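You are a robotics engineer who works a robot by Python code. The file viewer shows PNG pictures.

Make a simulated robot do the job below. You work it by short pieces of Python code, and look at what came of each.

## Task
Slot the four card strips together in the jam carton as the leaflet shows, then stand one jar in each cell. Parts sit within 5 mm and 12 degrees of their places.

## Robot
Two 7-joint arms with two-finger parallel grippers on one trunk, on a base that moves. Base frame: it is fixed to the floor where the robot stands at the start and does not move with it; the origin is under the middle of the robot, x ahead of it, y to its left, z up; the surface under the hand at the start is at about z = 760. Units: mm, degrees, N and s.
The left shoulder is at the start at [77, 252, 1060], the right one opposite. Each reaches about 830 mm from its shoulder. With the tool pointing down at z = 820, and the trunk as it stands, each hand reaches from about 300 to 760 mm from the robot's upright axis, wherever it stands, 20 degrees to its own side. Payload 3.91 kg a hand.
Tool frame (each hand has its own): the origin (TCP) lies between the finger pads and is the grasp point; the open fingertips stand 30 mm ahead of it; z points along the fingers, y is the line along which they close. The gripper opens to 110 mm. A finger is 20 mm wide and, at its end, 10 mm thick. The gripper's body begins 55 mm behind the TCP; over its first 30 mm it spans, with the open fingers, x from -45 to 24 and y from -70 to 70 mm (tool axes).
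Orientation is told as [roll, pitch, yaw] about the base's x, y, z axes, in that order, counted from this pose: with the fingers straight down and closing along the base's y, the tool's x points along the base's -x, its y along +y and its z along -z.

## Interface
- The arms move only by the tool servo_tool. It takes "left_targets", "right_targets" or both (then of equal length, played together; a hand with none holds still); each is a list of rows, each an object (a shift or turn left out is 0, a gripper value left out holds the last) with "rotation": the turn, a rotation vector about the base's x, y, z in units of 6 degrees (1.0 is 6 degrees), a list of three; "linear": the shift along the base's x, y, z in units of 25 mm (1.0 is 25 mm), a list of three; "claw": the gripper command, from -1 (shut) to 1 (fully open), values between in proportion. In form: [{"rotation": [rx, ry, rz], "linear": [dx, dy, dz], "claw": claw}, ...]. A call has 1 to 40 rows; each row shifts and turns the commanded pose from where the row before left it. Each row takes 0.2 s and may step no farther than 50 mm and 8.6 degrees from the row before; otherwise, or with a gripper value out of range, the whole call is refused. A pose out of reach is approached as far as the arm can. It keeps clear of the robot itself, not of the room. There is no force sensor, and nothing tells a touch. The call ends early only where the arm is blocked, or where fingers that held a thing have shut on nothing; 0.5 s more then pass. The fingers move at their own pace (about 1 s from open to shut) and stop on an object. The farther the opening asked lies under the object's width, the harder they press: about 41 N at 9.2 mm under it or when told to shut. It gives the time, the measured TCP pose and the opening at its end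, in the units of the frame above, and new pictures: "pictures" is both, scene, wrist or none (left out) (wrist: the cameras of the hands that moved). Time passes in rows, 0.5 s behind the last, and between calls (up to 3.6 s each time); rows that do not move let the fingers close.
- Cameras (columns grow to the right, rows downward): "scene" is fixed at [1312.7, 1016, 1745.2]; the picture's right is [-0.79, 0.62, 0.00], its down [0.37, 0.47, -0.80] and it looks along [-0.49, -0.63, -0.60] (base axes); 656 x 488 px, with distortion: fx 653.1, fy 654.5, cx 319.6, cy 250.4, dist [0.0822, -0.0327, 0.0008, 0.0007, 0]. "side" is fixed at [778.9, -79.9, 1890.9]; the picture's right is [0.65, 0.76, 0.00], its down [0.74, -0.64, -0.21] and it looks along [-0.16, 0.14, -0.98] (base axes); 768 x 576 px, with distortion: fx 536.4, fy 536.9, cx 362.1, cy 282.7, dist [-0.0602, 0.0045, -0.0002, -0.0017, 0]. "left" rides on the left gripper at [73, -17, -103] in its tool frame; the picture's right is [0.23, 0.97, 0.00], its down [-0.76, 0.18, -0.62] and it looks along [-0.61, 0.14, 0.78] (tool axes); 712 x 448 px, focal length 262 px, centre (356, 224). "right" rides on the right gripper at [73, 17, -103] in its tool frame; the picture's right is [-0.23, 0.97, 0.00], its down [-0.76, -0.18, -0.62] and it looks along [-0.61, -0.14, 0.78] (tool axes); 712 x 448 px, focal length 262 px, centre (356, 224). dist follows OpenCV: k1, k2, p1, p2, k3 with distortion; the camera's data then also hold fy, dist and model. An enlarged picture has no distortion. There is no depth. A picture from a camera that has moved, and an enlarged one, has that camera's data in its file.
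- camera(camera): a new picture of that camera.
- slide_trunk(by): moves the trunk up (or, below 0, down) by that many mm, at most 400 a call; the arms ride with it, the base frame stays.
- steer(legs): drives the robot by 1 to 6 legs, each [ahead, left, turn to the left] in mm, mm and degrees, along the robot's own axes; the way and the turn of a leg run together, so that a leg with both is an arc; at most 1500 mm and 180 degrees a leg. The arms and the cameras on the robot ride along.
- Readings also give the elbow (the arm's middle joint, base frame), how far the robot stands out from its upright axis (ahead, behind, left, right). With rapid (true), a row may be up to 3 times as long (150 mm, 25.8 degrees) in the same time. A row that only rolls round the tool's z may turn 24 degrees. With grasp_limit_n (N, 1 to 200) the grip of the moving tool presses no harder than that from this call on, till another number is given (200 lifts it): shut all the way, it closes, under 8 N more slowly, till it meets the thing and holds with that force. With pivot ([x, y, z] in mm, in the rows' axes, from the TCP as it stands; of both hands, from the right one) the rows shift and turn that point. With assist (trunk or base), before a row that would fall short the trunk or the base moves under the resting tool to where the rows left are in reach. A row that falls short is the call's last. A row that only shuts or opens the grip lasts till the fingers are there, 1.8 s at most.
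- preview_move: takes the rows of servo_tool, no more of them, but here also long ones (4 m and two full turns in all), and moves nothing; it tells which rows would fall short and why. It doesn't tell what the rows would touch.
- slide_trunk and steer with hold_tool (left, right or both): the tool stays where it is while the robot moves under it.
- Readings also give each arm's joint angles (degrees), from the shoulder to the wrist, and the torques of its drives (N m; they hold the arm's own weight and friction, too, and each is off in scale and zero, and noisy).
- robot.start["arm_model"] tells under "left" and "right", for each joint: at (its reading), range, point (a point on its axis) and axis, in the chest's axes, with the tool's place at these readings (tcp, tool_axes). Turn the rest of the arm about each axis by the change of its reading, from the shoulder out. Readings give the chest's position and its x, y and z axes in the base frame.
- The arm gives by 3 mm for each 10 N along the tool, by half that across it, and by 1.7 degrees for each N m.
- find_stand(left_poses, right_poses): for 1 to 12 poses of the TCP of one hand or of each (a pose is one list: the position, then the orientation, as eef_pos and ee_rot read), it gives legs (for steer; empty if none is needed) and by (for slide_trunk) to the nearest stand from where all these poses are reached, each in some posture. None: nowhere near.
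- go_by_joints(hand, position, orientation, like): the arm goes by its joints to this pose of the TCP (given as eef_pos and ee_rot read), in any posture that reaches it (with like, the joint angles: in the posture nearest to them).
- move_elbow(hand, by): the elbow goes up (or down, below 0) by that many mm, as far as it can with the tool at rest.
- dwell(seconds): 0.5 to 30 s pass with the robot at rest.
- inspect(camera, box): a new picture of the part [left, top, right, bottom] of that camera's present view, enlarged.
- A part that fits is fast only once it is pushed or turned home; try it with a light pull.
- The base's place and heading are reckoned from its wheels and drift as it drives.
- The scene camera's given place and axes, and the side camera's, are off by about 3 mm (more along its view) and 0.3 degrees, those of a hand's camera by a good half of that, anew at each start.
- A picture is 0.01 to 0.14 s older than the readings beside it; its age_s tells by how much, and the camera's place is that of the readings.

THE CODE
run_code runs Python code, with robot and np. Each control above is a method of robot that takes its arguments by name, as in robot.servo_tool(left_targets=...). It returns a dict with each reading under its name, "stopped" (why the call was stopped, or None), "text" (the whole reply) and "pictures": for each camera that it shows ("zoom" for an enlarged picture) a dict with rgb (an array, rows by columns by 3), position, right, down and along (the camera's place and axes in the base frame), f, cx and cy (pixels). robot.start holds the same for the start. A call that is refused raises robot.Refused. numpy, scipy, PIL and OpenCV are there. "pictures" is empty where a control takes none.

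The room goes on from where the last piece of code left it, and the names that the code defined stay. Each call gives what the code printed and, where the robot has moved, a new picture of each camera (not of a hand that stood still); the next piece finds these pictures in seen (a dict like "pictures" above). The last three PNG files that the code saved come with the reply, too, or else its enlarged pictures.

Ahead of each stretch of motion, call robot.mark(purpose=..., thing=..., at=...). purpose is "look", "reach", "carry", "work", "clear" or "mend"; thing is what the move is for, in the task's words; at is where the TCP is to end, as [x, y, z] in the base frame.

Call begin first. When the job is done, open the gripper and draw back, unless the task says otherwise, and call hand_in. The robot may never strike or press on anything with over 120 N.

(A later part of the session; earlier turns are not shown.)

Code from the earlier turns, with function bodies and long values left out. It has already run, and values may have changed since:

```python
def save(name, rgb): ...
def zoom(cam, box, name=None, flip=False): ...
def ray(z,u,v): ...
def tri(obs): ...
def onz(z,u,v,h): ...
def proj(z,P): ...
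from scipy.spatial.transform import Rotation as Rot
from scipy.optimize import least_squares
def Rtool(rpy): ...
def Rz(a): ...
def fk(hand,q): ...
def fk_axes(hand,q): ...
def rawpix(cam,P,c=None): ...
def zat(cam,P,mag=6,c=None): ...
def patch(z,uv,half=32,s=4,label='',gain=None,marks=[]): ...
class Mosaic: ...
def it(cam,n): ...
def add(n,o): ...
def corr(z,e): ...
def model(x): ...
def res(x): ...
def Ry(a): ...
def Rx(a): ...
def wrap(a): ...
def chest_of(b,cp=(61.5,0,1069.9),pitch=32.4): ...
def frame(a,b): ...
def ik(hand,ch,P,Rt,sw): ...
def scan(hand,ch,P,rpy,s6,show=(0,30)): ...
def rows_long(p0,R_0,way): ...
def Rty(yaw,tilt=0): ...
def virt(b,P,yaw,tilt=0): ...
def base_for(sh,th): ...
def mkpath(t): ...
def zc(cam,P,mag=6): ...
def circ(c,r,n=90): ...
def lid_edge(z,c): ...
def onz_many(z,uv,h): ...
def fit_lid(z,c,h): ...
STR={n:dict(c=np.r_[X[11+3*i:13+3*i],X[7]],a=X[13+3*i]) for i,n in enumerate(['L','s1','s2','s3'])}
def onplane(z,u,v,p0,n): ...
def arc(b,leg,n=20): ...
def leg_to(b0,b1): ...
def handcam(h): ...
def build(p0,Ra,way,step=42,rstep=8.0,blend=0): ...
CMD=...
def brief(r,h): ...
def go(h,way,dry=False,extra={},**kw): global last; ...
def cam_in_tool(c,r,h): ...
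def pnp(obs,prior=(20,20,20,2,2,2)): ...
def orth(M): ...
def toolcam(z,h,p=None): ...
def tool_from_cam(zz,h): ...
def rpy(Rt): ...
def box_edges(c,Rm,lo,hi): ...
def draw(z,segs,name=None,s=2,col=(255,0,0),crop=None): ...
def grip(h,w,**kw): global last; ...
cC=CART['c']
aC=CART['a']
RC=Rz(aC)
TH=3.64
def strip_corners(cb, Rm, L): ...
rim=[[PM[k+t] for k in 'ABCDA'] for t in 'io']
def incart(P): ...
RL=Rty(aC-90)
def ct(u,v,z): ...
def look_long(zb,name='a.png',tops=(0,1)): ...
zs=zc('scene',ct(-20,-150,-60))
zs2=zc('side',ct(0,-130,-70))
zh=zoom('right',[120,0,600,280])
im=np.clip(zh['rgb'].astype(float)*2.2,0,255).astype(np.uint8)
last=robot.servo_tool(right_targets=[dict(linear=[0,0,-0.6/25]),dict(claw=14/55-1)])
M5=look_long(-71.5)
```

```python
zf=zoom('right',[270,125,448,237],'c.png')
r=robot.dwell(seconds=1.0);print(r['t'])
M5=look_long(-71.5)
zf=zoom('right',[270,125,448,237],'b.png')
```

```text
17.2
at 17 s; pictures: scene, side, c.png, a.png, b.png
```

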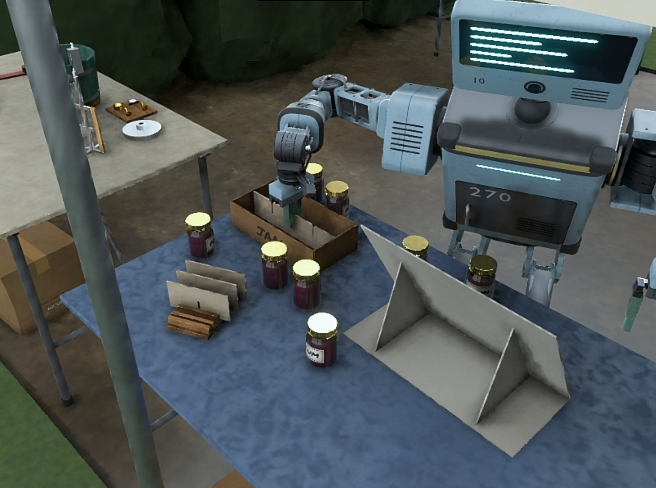

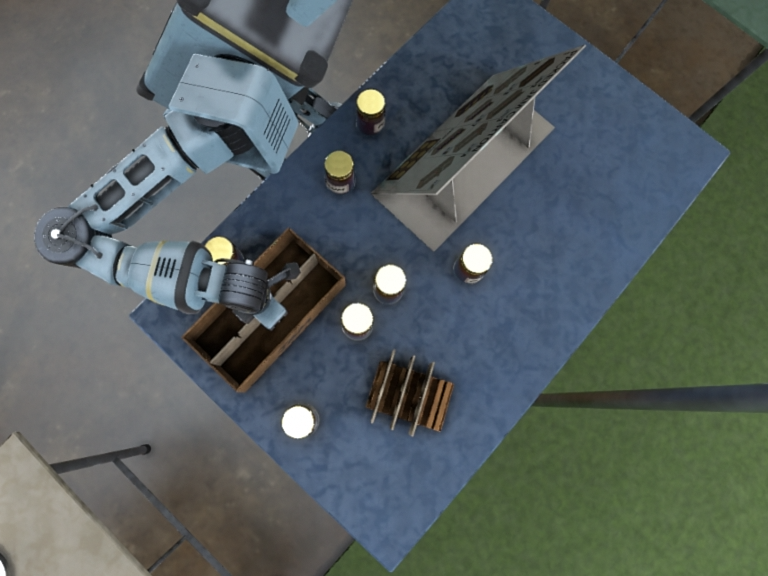

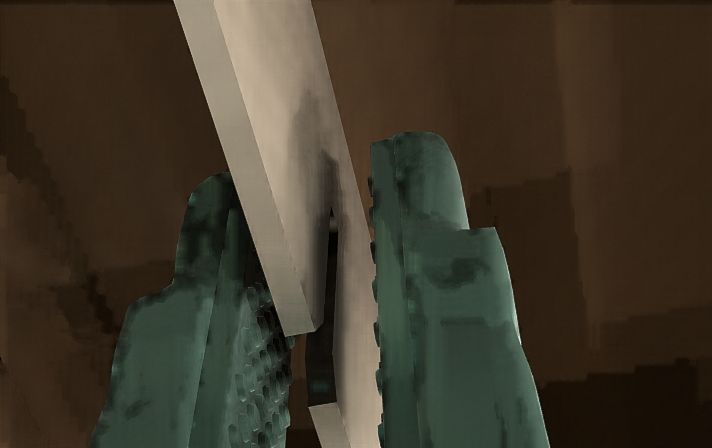

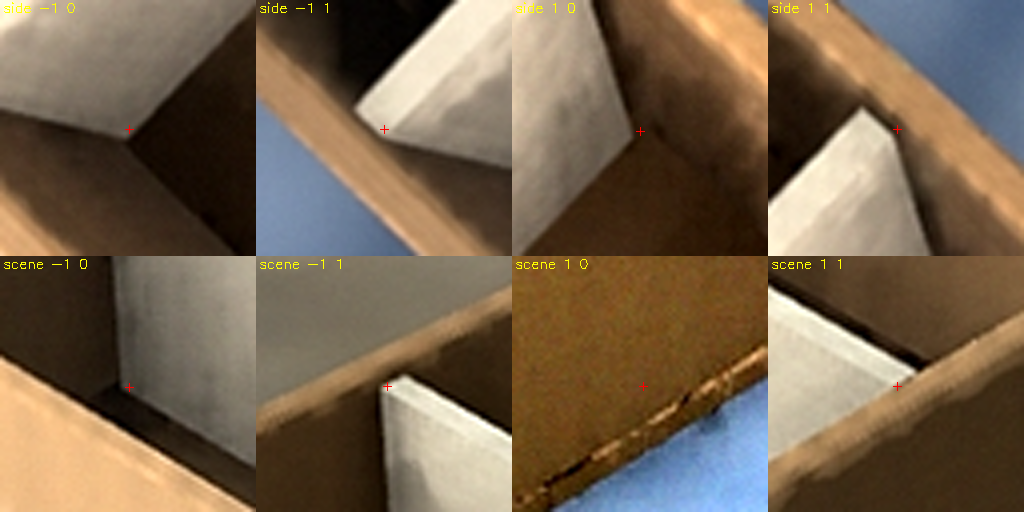

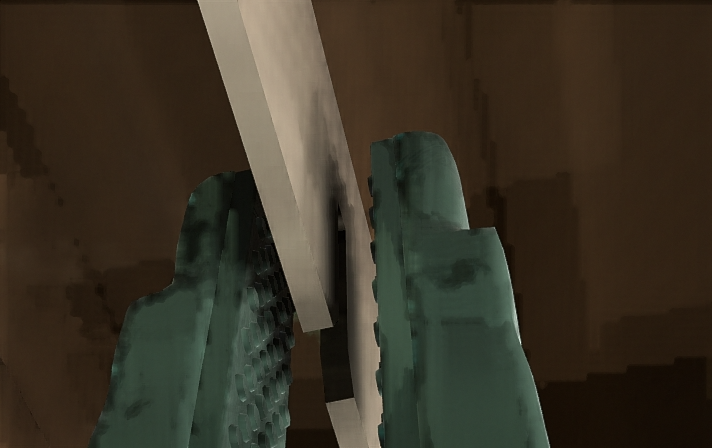

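```python
CMD['right']=[ct(-0.4,-0.5,-5.6),Rtool([0.35,0,aC-90])]
RK=Rty(-58.5)
def sgrasp(n,off,z): return np.r_[(STR[n]['c']+Rz(-58.5)[:,0]*off)[:2],z]
robot.mark(purpose='reach',thing='first short card strip',at=sgrasp('s3',28,842).tolist())
way=[(ct(-0.2,-0.5,45),RL,26,16),(ct(10,0,80),RL,26,35),(sgrasp('s3',28,916)-[15,3,0],RK,26),(sgrasp('s3',28,885),RK,26,28),(sgrasp('s3',28,842),RK,26,16)]
go('right',way,dry=True,blend=0.8)
r=go('right',way,blend=0.8)
zf=zoom('right',[240,40,480,240],'b.png')
zs=zc('scene',sgrasp('s3',0,830));save('c.png',zs['rgb'])
```

```text
15 rows: every row is in reach
t 20.8 stopped None pos [802.7, -55.2, 840.3] rot [-0.2, -0.1, -58.7] w 26.3 
 cmd [801.   -58.81 842.  ] q [-50.2, 102.1, 75.2, 76.7, -86.9, 83.2, -92.5] 
 tq [12.6, 2.33, 8.66, -1.06, 0.03, 0.04, -0.11] elbow [521.4, -171.7, 1067.9] chest [131.9, 260.2, 1071.4]
at 21 s; pictures: scene, right, side, b.png, c.png
```

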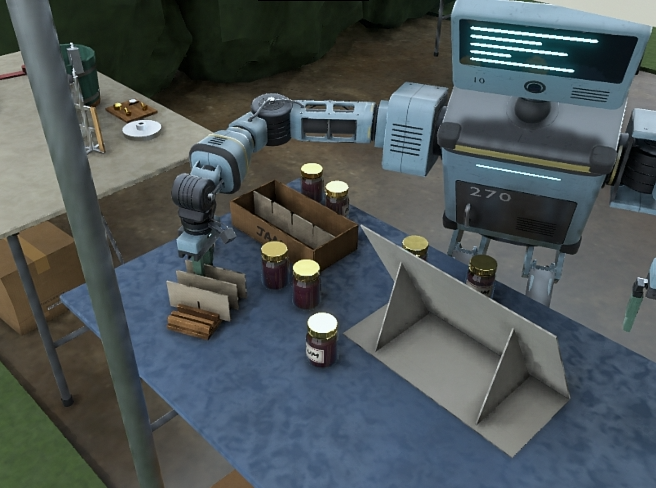

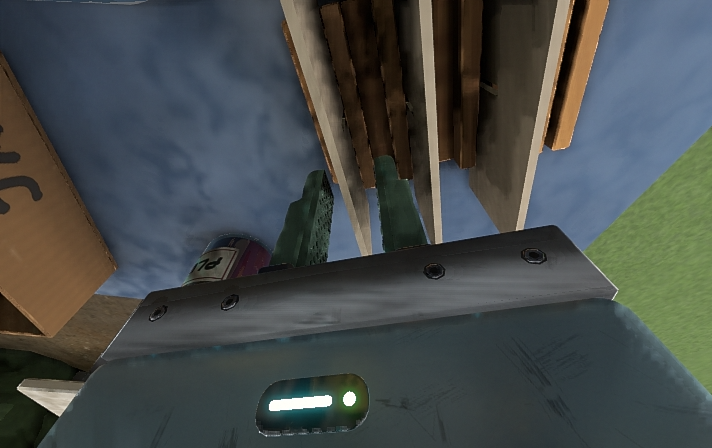

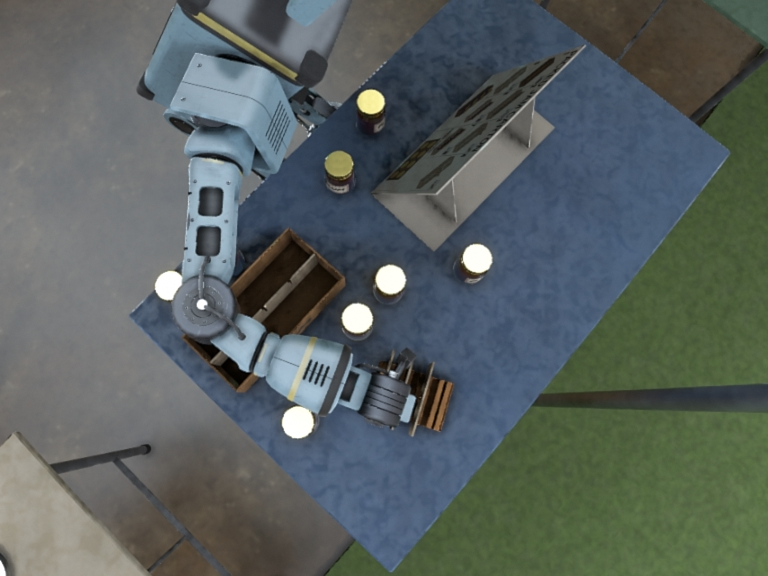

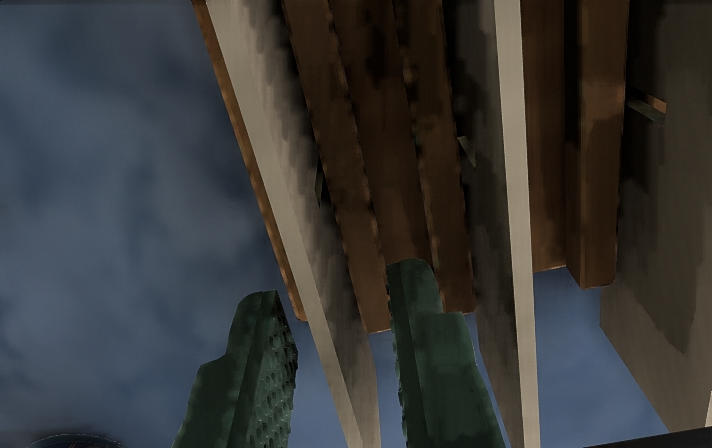

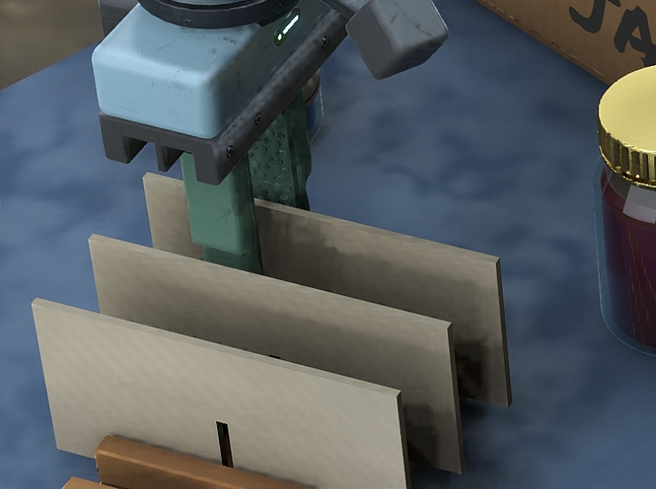

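```python
zt=toolcam(zf,'right');Q=np.array([onz(zt,*uv,-1.5) for uv in [(206,2),(239,2),(345,440),(361,440)]]);print(Q)
if abs(Q[:,1].mean())<1.5:
    r=grip('right',0)
def hover_way(n,off,v,zb):
    RX=Rty(aC)
    return [(sgrasp(n,off,876),RK,None,16),(sgrasp(n,off,935)-[3,0,0],RK,None,35),(0.85*sgrasp(n,off,955)+0.15*ct(off,v,955-cC[2]),Rty(-50)),(ct(off+12,v,950-cC[2]),RX),(ct(off,v,zb+92),RX,None,25),(ct(off,v,zb+70),RX,None,12)]
way=hover_way('s3',28,74.9,7);go('right',way,dry=True,blend=0.8)
```

```text
[[ 69.33  -2.57  -1.5 ]
 [ 68.26   1.99  -1.5 ]
 [-15.46  -2.37  -1.5 ]
 [-16.3    1.2   -1.5 ]]
t 22.2 stopped None pos [802.9, -55.3, 840.4] rot [-0.2, -0.1, -58.7] w 2.8 
 cmd [801.   -58.81 842.  ] q [-50.2, 102.1, 75.3, 76.7, -86.9, 83.2, -92.5] 
 tq [11.91, 2.78, 8.54, -0.87, 0.08, 0.06, -0.1] elbow [521.4, -171.7, 1067.9] chest [132.0, 260.1, 1071.4]
15 rows: every row is in reach
at 22 s; pictures: scene, right, side
```

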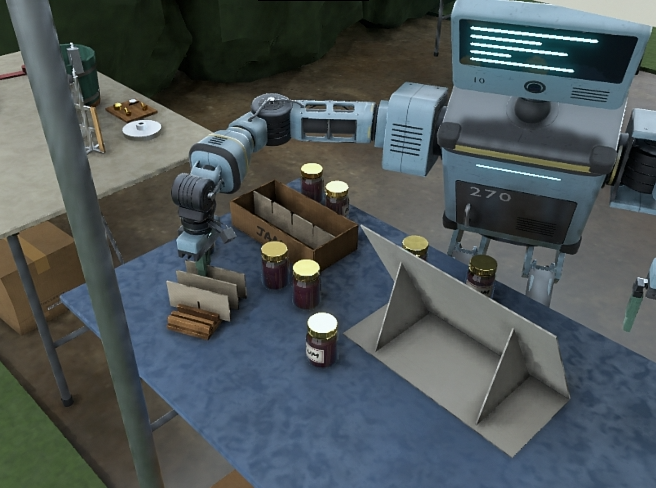

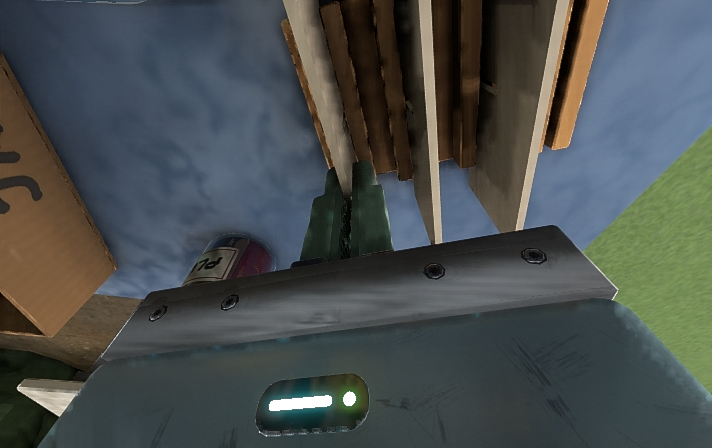

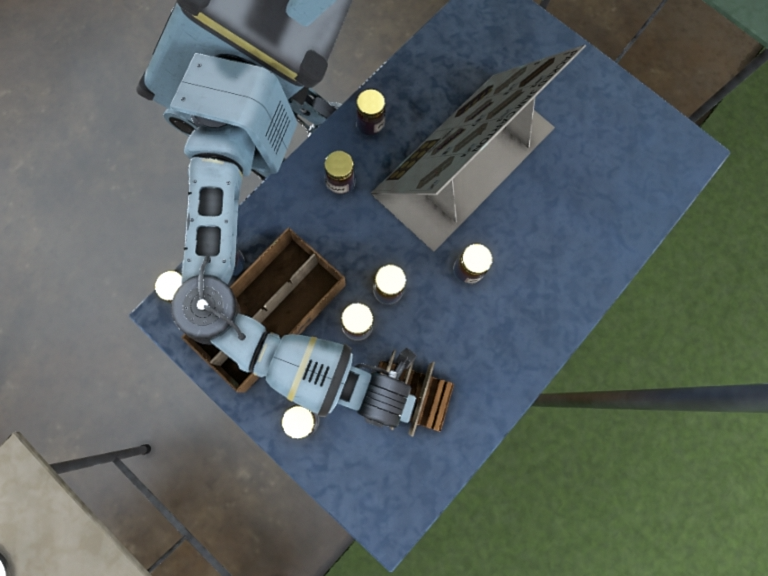

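```python
robot.mark(purpose='carry',thing='first short card strip',at=ct(28,75,-2).tolist())
r=go('right',way,blend=0.8)
def look_short(v,zb,name='a.png',u0=0):
    items=[];Zs={}
    for cam in ['side','scene']:
        z=Zs[cam]=zc(cam,ct(0,v,zb+35))
        for su in (-1,1):
            for top in (0,1):
                P=ct(u0+su*73.85,v+TH/2,zb+top*70);items.append(('%s %d %d'%(cam,su,top),z,proj(z,P)[0],proj(z,P)))
    save('b.png',Zs['side']['rgb']);save('c.png',Zs['scene']['rgb'])
    return Mosaic(items,name),Zs
M7,Zs=look_short(74.9,7)
```

```text
t 25.8 stopped None pos [533.6, -32.6, 911.6] rot [-0.1, 0.1, 6.6] w 2.8 
 cmd [531.99 -36.79 912.91] q [-34.4, 67.3, 82.6, 140.1, -84.7, 105.8, -127.7] 
 tq [2.48, 5.65, 7.09, -1.13, 0.12, 0.1, -0.08] elbow [356.4, -270.4, 1017.4] chest [132.9, 260.2, 1070.9]
at 26 s; pictures: scene, right, side, b.png, c.png, a.png
```

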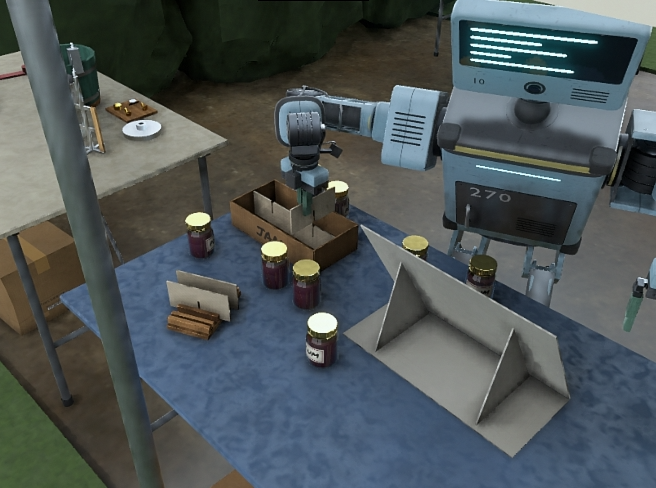

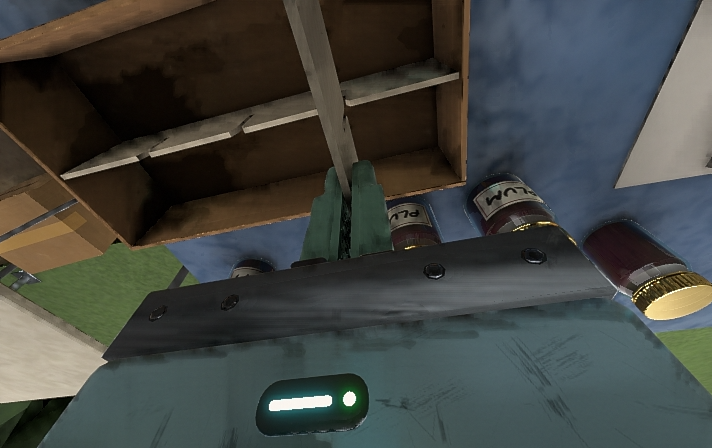

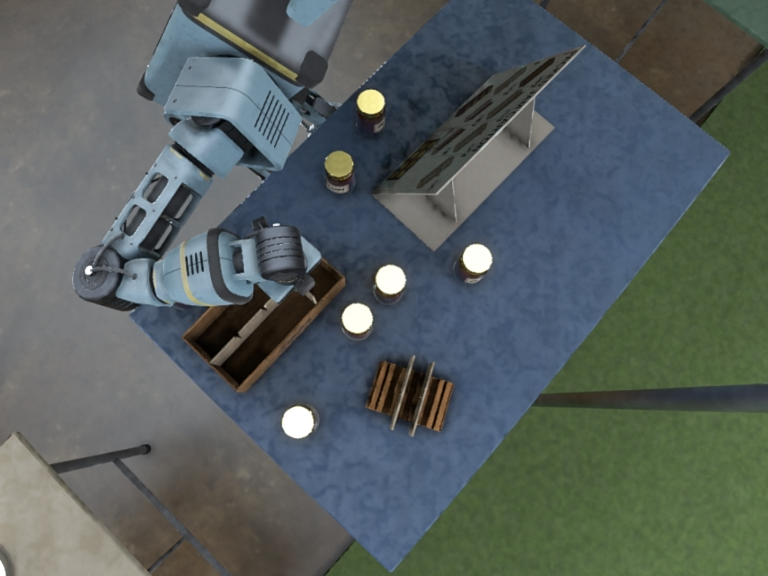

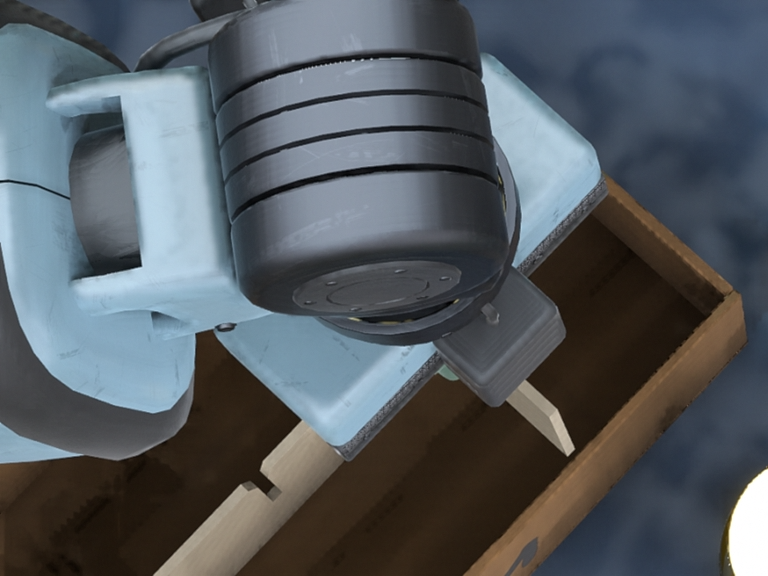

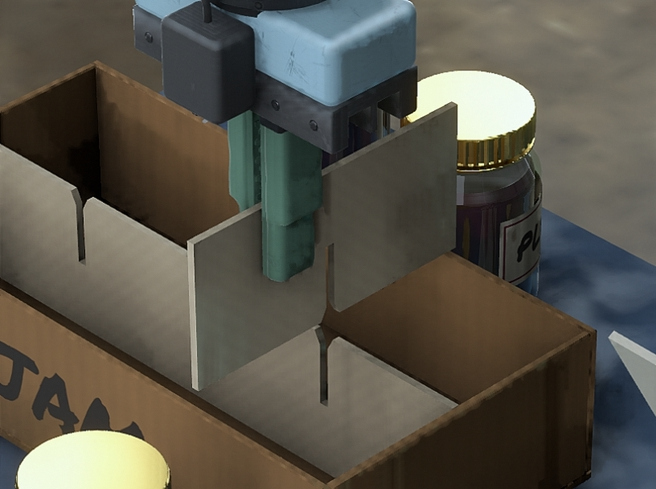

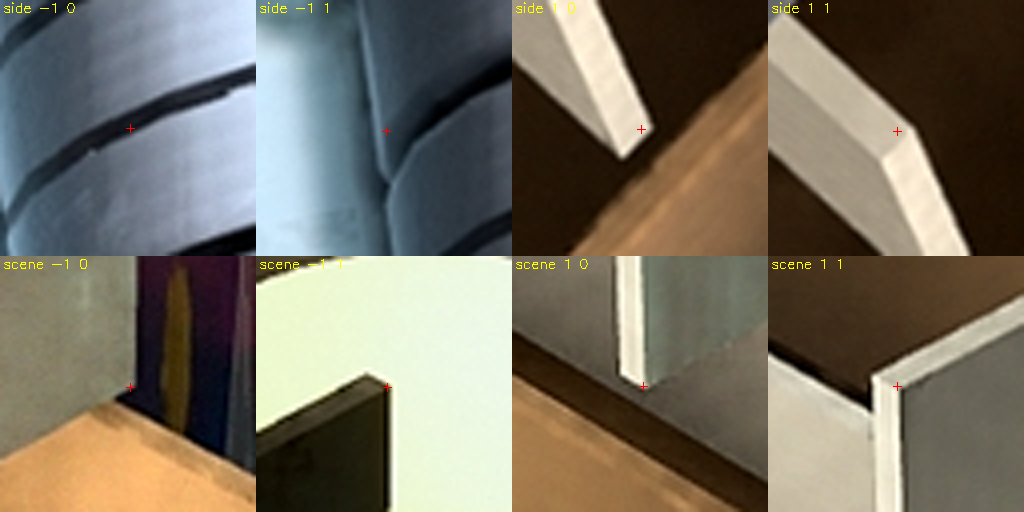

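```python
def fit_short(M,pts,v,zb):
    def f(x):
        Rm=RC@Rot.from_rotvec(x[3:],degrees=True).as_matrix();out=[]
        for (su,sv,top),xy in pts:
            z,a,b=M(*xy);out+=list(proj(z,ct(*x[:3])+Rm@[su*73.85,sv*TH/2,70*top])[0]-[a,b])
        return np.array(out)
    s=least_squares(f,[0,v,zb,0,0,0]);print('bottom middle u,v,z',s.x[:3],'turn about u,v,z',s.x[3:],'rms',np.sqrt(np.mean(s.fun**2)).round(2));return s.x
xs=fit_short(M7,[((1,1,0),(654,128)),((1,1,1),(913,129)),((1,-1,0),(622,160)),((1,-1,1),(881,160)),((-1,1,0),(135,384)),((-1,1,1),(391,387)),((1,1,0),(647,388)),((1,1,1),(901,389)),((1,-1,0),(619,374)),((1,-1,1),(872,374)),((-1,-1,1),(366,373))],75,7)
def slot_outline(v,u=2.2,zt=-2.2): return [ct(u,v+a,zt+b) for a,b in [(-25,0),(-5.5,0),(-2.5,-5),(-2.5,-35.5),(2.5,-35.5),(2.5,-5),(5.5,0),(25,0)]]
draw(Zs['scene'],[slot_outline(74.9),slot_outline(-0.8)]+rim,'a.png',4,crop=[250,230,470,420]);
draw(Zs['side'],[slot_outline(-0.8)]+rim,'b.png',3,crop=[200,380,640,570]);
```

```text
bottom middle u,v,z [ 0.59 75.88  7.75] turn about u,v,z [-0.18  0.2  -0.14] rms 0.33
at 26 s; pictures: a.png, b.png
```

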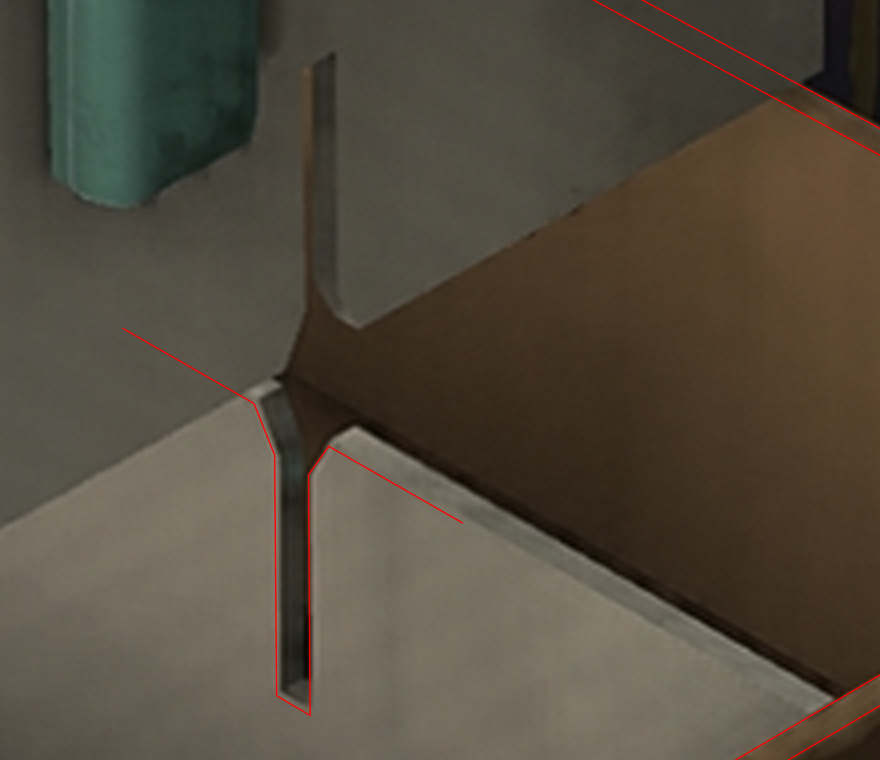

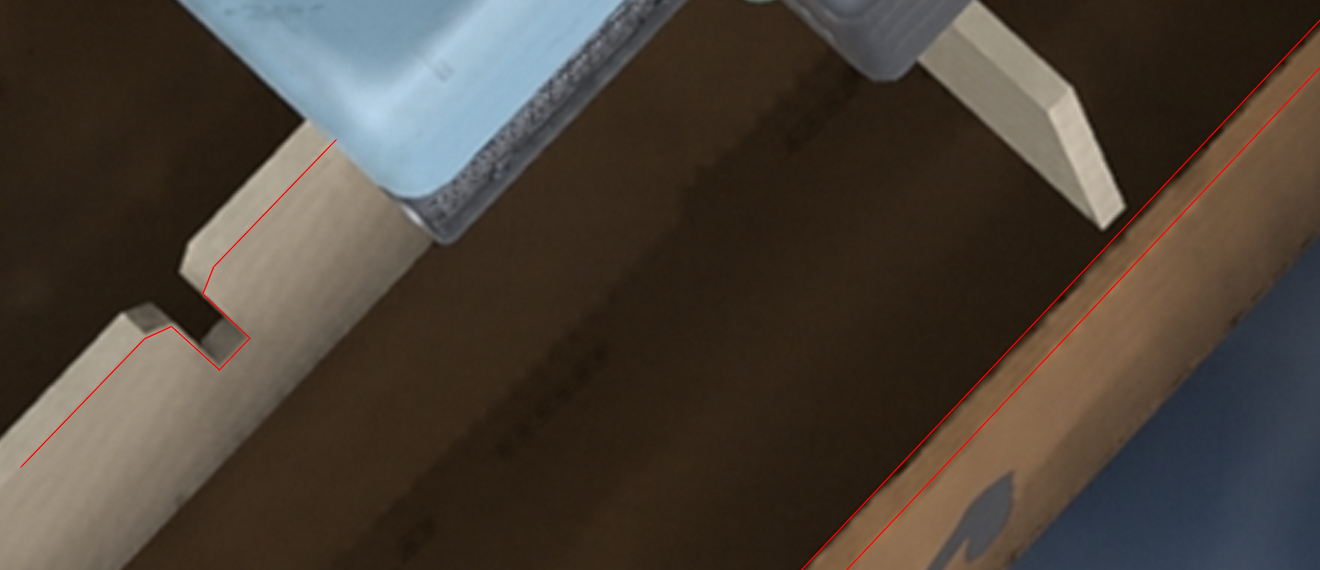

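```python
RX=Rty(aC)
def rebase_short(xs,off=28): CMD['right']=[ct(xs[0]+off,xs[1],xs[2]+70),RX]
def sp(u,v,zb,off=28): return ct(u+off,v,zb+70)
rebase_short(xs)
r=go('right',[(sp(-0.1,74.9,4),RX,None,3.5),(sp(-0.1,74.9,-7),RX,None,4)])
M7,Zs=look_short(74.9,-7)
```

```text
t 26.9 stopped None pos [533.9, -33.4, 895.7] rot [-0.1, 0.1, 6.6] w 2.8 
 cmd [531.89 -36.81 898.91] q [-35.2, 66.3, 80.0, 140.3, -87.5, 103.6, -128.7] 
 tq [1.95, 5.67, 7.27, -0.62, -0.04, -0.08, -0.11] elbow [349.6, -266.5, 1012.2] chest [132.9, 260.2, 1070.9]
at 27 s; pictures: scene, right, side, b.png, c.png, a.png
```

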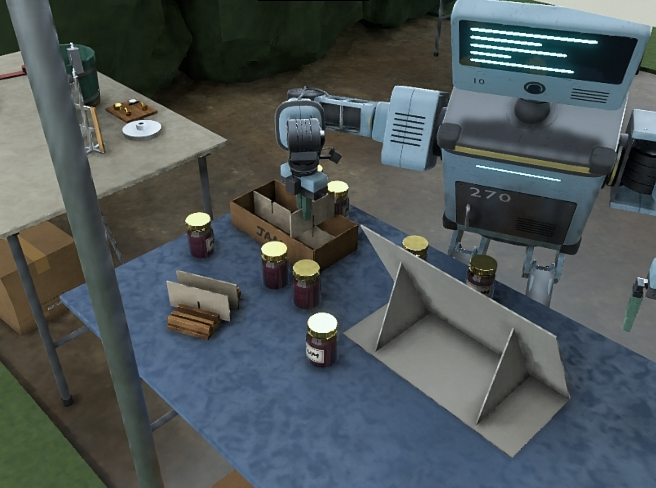

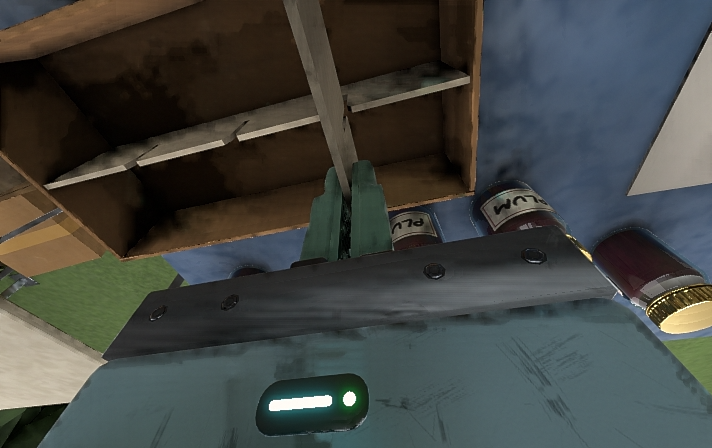

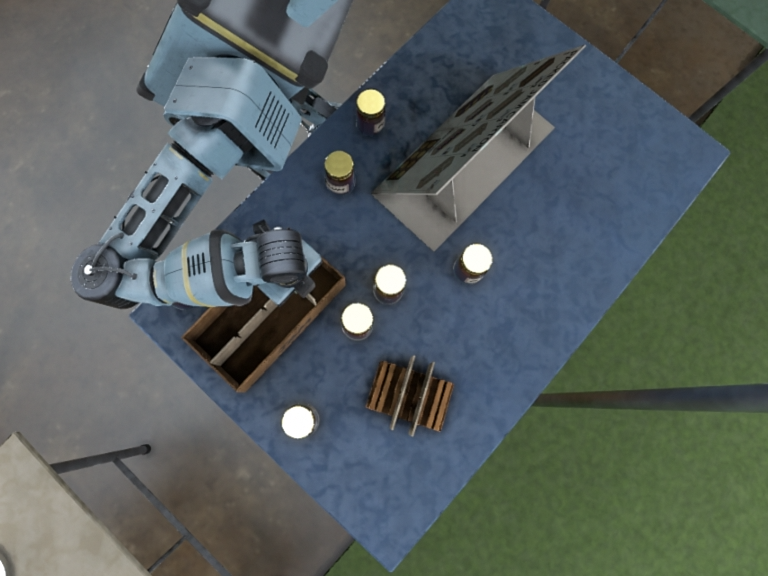

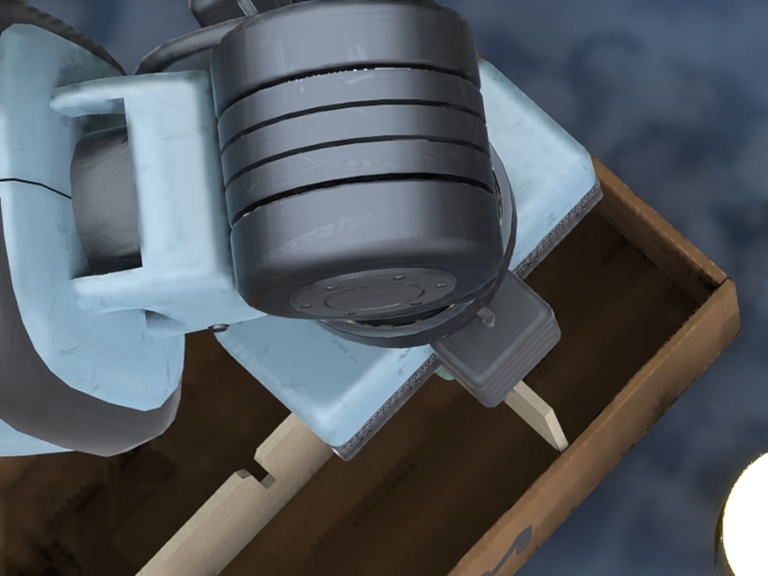

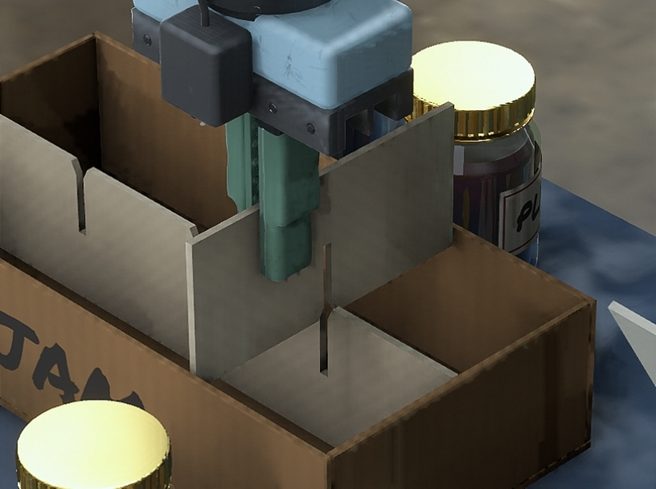

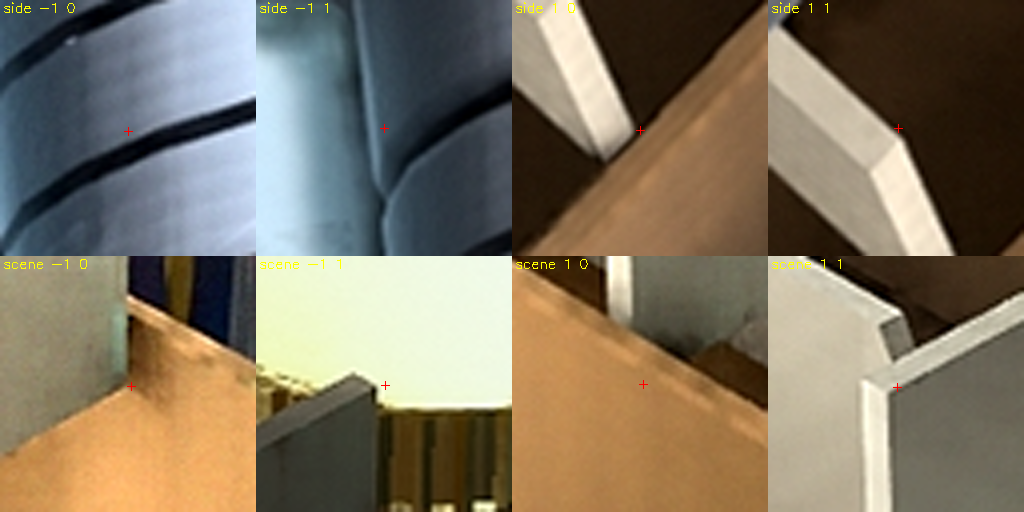

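```python
xs=fit_short(M7,[((1,1,0),(636,133)),((1,1,1),(901,137)),((1,-1,0),(605,164)),((1,-1,1),(869,169)),((-1,1,0),(127,385)),((-1,1,1),(378,387)),((1,1,1),(888,393)),((1,-1,1),(861,378)),((-1,-1,1),(354,373))],75,-7)
rebase_short(xs)
RX2=RC@Ry(-0.3)@RC.T@RX
r=go('right',[(sp(0.0,74.8,-28),RX2,None,10),(sp(0.0,74.8,-44),RX2,None,5),(sp(0.0,74.8,-64),RX2,None,10),(sp(0.0,74.8,-73),RX2,None,4.5)])
M7,Zs=look_short(74.9,-71.5)
```

```text
bottom middle u,v,z [ 0.07 74.56 -7.33] turn about u,v,z [ 0.02  0.34 -0.04] rms 0.55
t 29.2 stopped None pos [534.2, -34.2, 832.8] rot [-0.2, -0.3, 6.8] w 3.1 
 cmd [532.   -36.89 832.91] q [-38.6, 64.4, 68.0, 140.4, -99.1, 93.1, -130.2] 
 tq [0.68, 4.39, 5.91, 1.22, -0.04, -0.17, -0.08] elbow [336.6, -273.7, 1008.3] chest [132.7, 260.3, 1071.0]
at 29 s; pictures: scene, right, side, b.png, c.png, a.png
```

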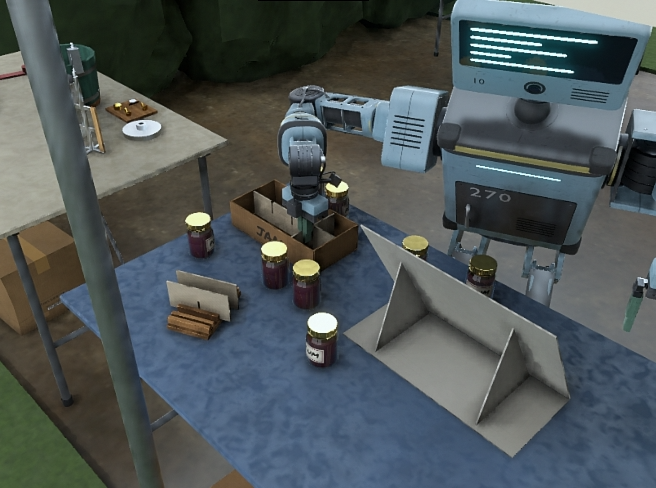

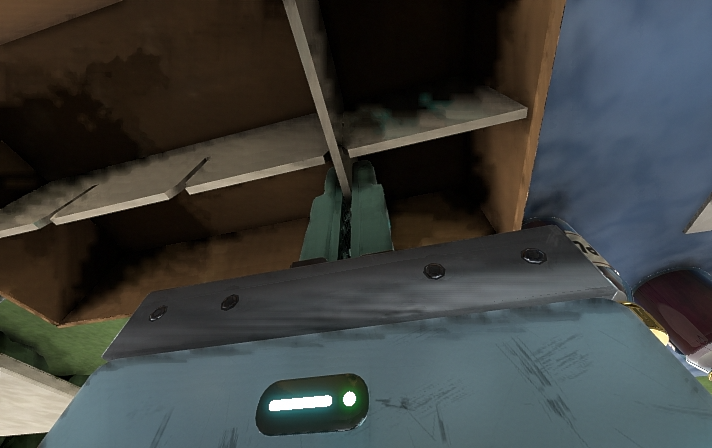

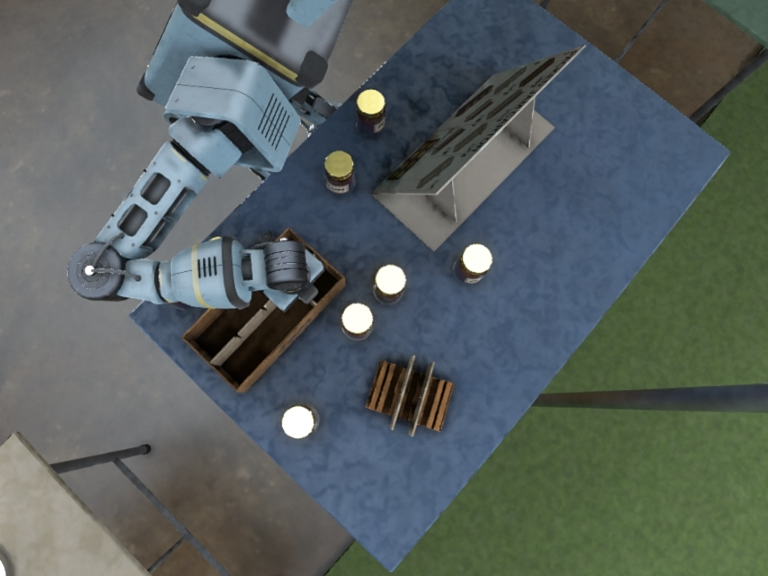

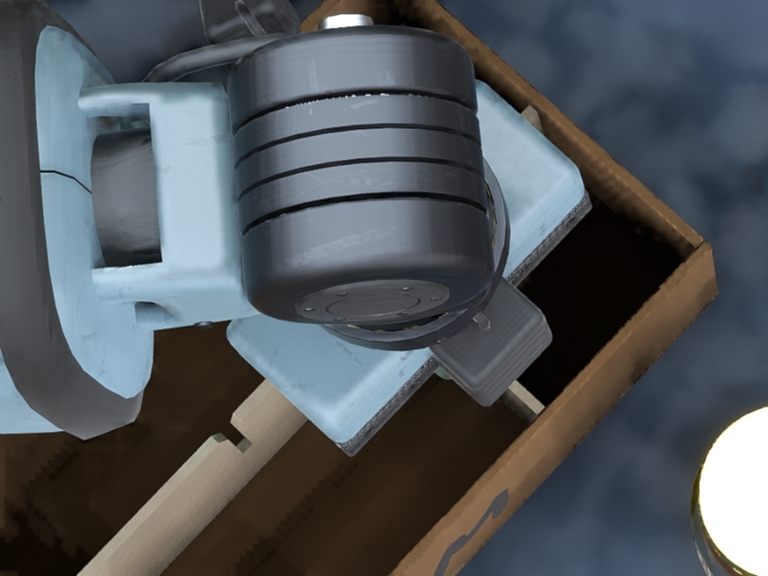

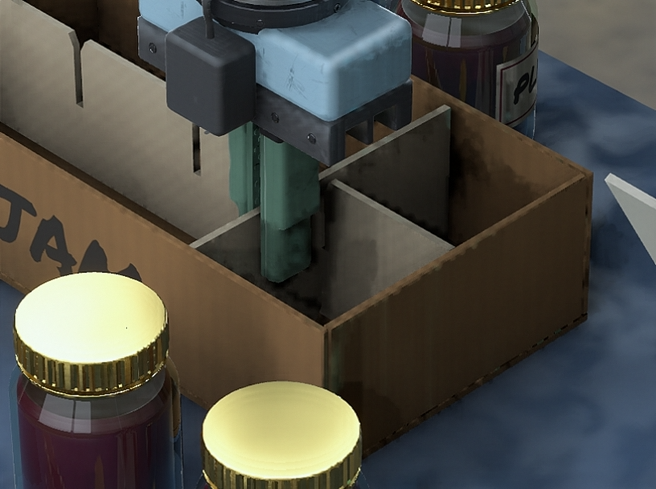

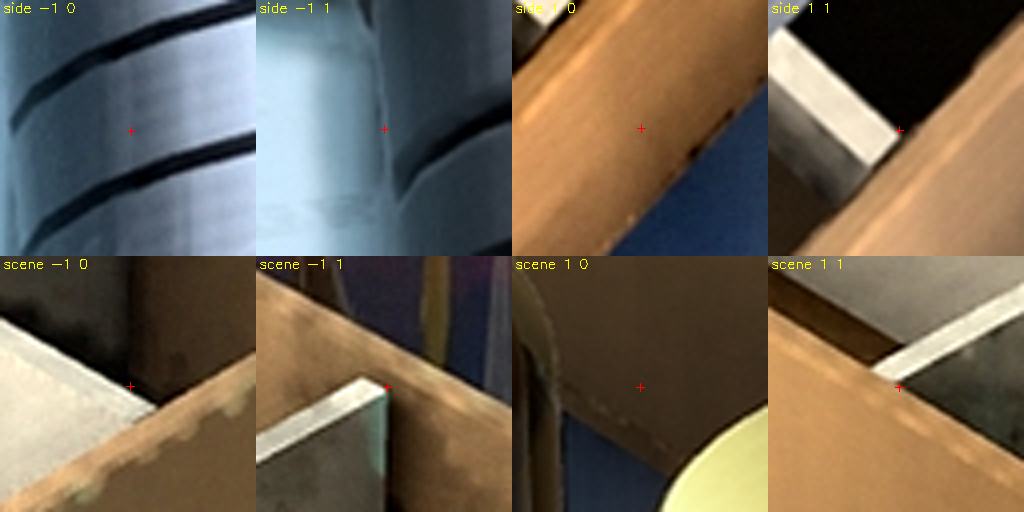

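```python
robot.mark(purpose='clear',thing='first short card strip',at=ct(28,75,80).tolist())
r=grip('right',26)
CMD['right']=[ct(28.3,74.6,-3.5),Rtool([-0.05,-0.1,aC-0.05])]
def fetch(n,v,label):
    robot.mark(purpose='reach',thing=label,at=sgrasp(n,28,842).tolist())
    way=[(ct(28,v,42),RX,26,22),(ct(40,v,82),RX,26,35),(sgrasp(n,28,916)-[15,0,0],RK,26),(sgrasp(n,28,885),RK,26,28),(sgrasp(n,28,842),RK,26,16)]
    rows=build(*CMD['right'],way,blend=0.8);t=robot.preview_move(right_targets=rows)['text'];print(t);assert t.startswith('every')
    go('right',way,blend=0.8)
    return zoom('right',[240,40,480,240],'b.png')
zf=fetch('s2',74.8,'second short card strip')
```

```text
t 29.8 stopped None pos [533.9, -32.6, 832.0] rot [-0.2, -0.3, 6.8] w 25.8 
 cmd [532.   -36.89 832.91] q [-38.6, 64.4, 67.8, 140.4, -99.3, 92.9, -130.2] 
 tq [1.5, 4.36, 6.69, 0.56, -0.04, -0.12, -0.12] elbow [336.6, -273.7, 1008.3] chest [132.8, 260.2, 1070.9]
every row is in reach
t 33.4 stopped None pos [836.6, -33.8, 841.7] rot [-0.2, -0.3, -58.3] w 25.8 
 cmd [835.19 -37.88 842.  ] q [-48.4, 110.2, 70.5, 66.1, -82.9, 81.6, -96.1] 
 tq [14.55, 3.27, 8.08, -1.23, 0.04, -0.05, -0.06] elbow [549.6, -138.6, 1073.4] chest [131.9, 260.2, 1071.6]
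at 33 s; pictures: scene, right, side, b.png
```

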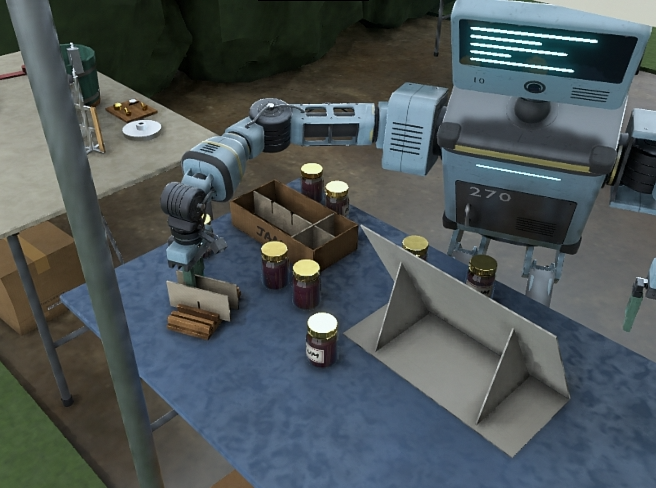

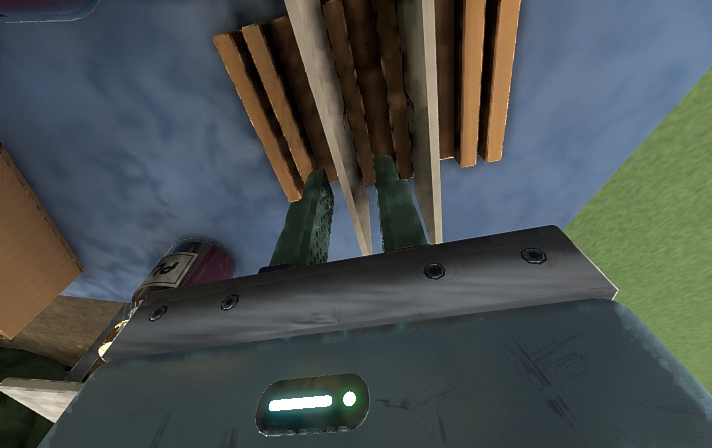

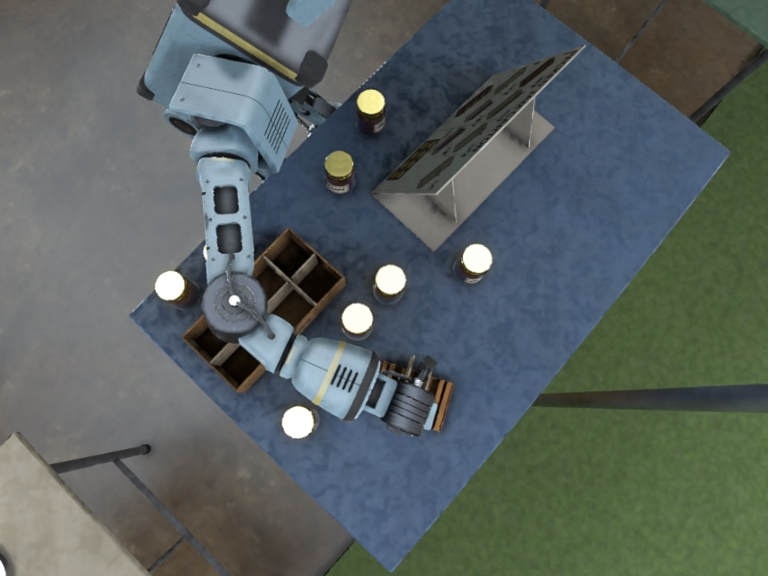

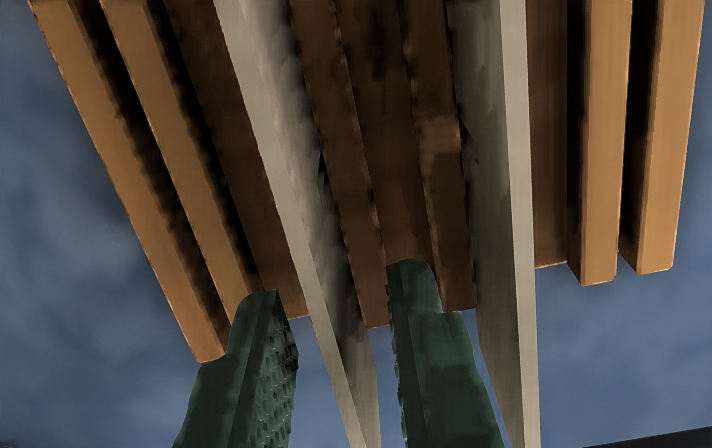

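```python
def safe_go(h,way,**kw):
    t=robot.preview_move(**{h+'_targets':build(*CMD[h],way,**{k:v for k,v in kw.items() if k!='extra'})})['text']
    assert t.startswith('every'),t
    return go(h,way,**kw)
r=grip('right',0);assert 1.5<r['right_gripper_width']<5
robot.mark(purpose='carry',thing='second short card strip',at=ct(28,-1,-2).tolist())
r=safe_go('right',hover_way('s2',28,-1.2,6),blend=0.8)
M7,Zs=look_short(-0.8,6)
draw(Zs['scene'],[slot_outline(-76.5),slot_outline(-0.8)]+rim,'c.png',2);
draw(Zs['side'],[slot_outline(-76.5)]+rim,'b.png',1);
```

```text
t 35.2 stopped None pos [836.5, -33.6, 841.8] rot [-0.2, -0.3, -58.3] w 2.8 
 cmd [835.19 -37.88 842.  ] q [-48.4, 110.2, 70.5, 66.2, -83.0, 81.6, -96.0] 
 tq [13.96, 3.44, 8.11, -1.43, 0.02, 0.01, -0.06] elbow [549.6, -138.6, 1073.4] chest [131.9, 260.2, 1071.6]
t 38.7 stopped None pos [541.9, -107.5, 910.9] rot [-0.1, -0.3, 6.8] w 2.8 
 cmd [ 541.11 -112.35  911.91] q [-46.5, 57.6, 92.6, 132.6, -86.4, 102.5, -146.1] 
 tq [0.1, 3.06, 7.87, -0.75, 0.12, 0.06, -0.06] elbow [293.9, -281.1, 1032.1] chest [134.0, 261.0, 1069.3]
at 39 s; pictures: scene, right, side, a.png, c.png, b.png
```

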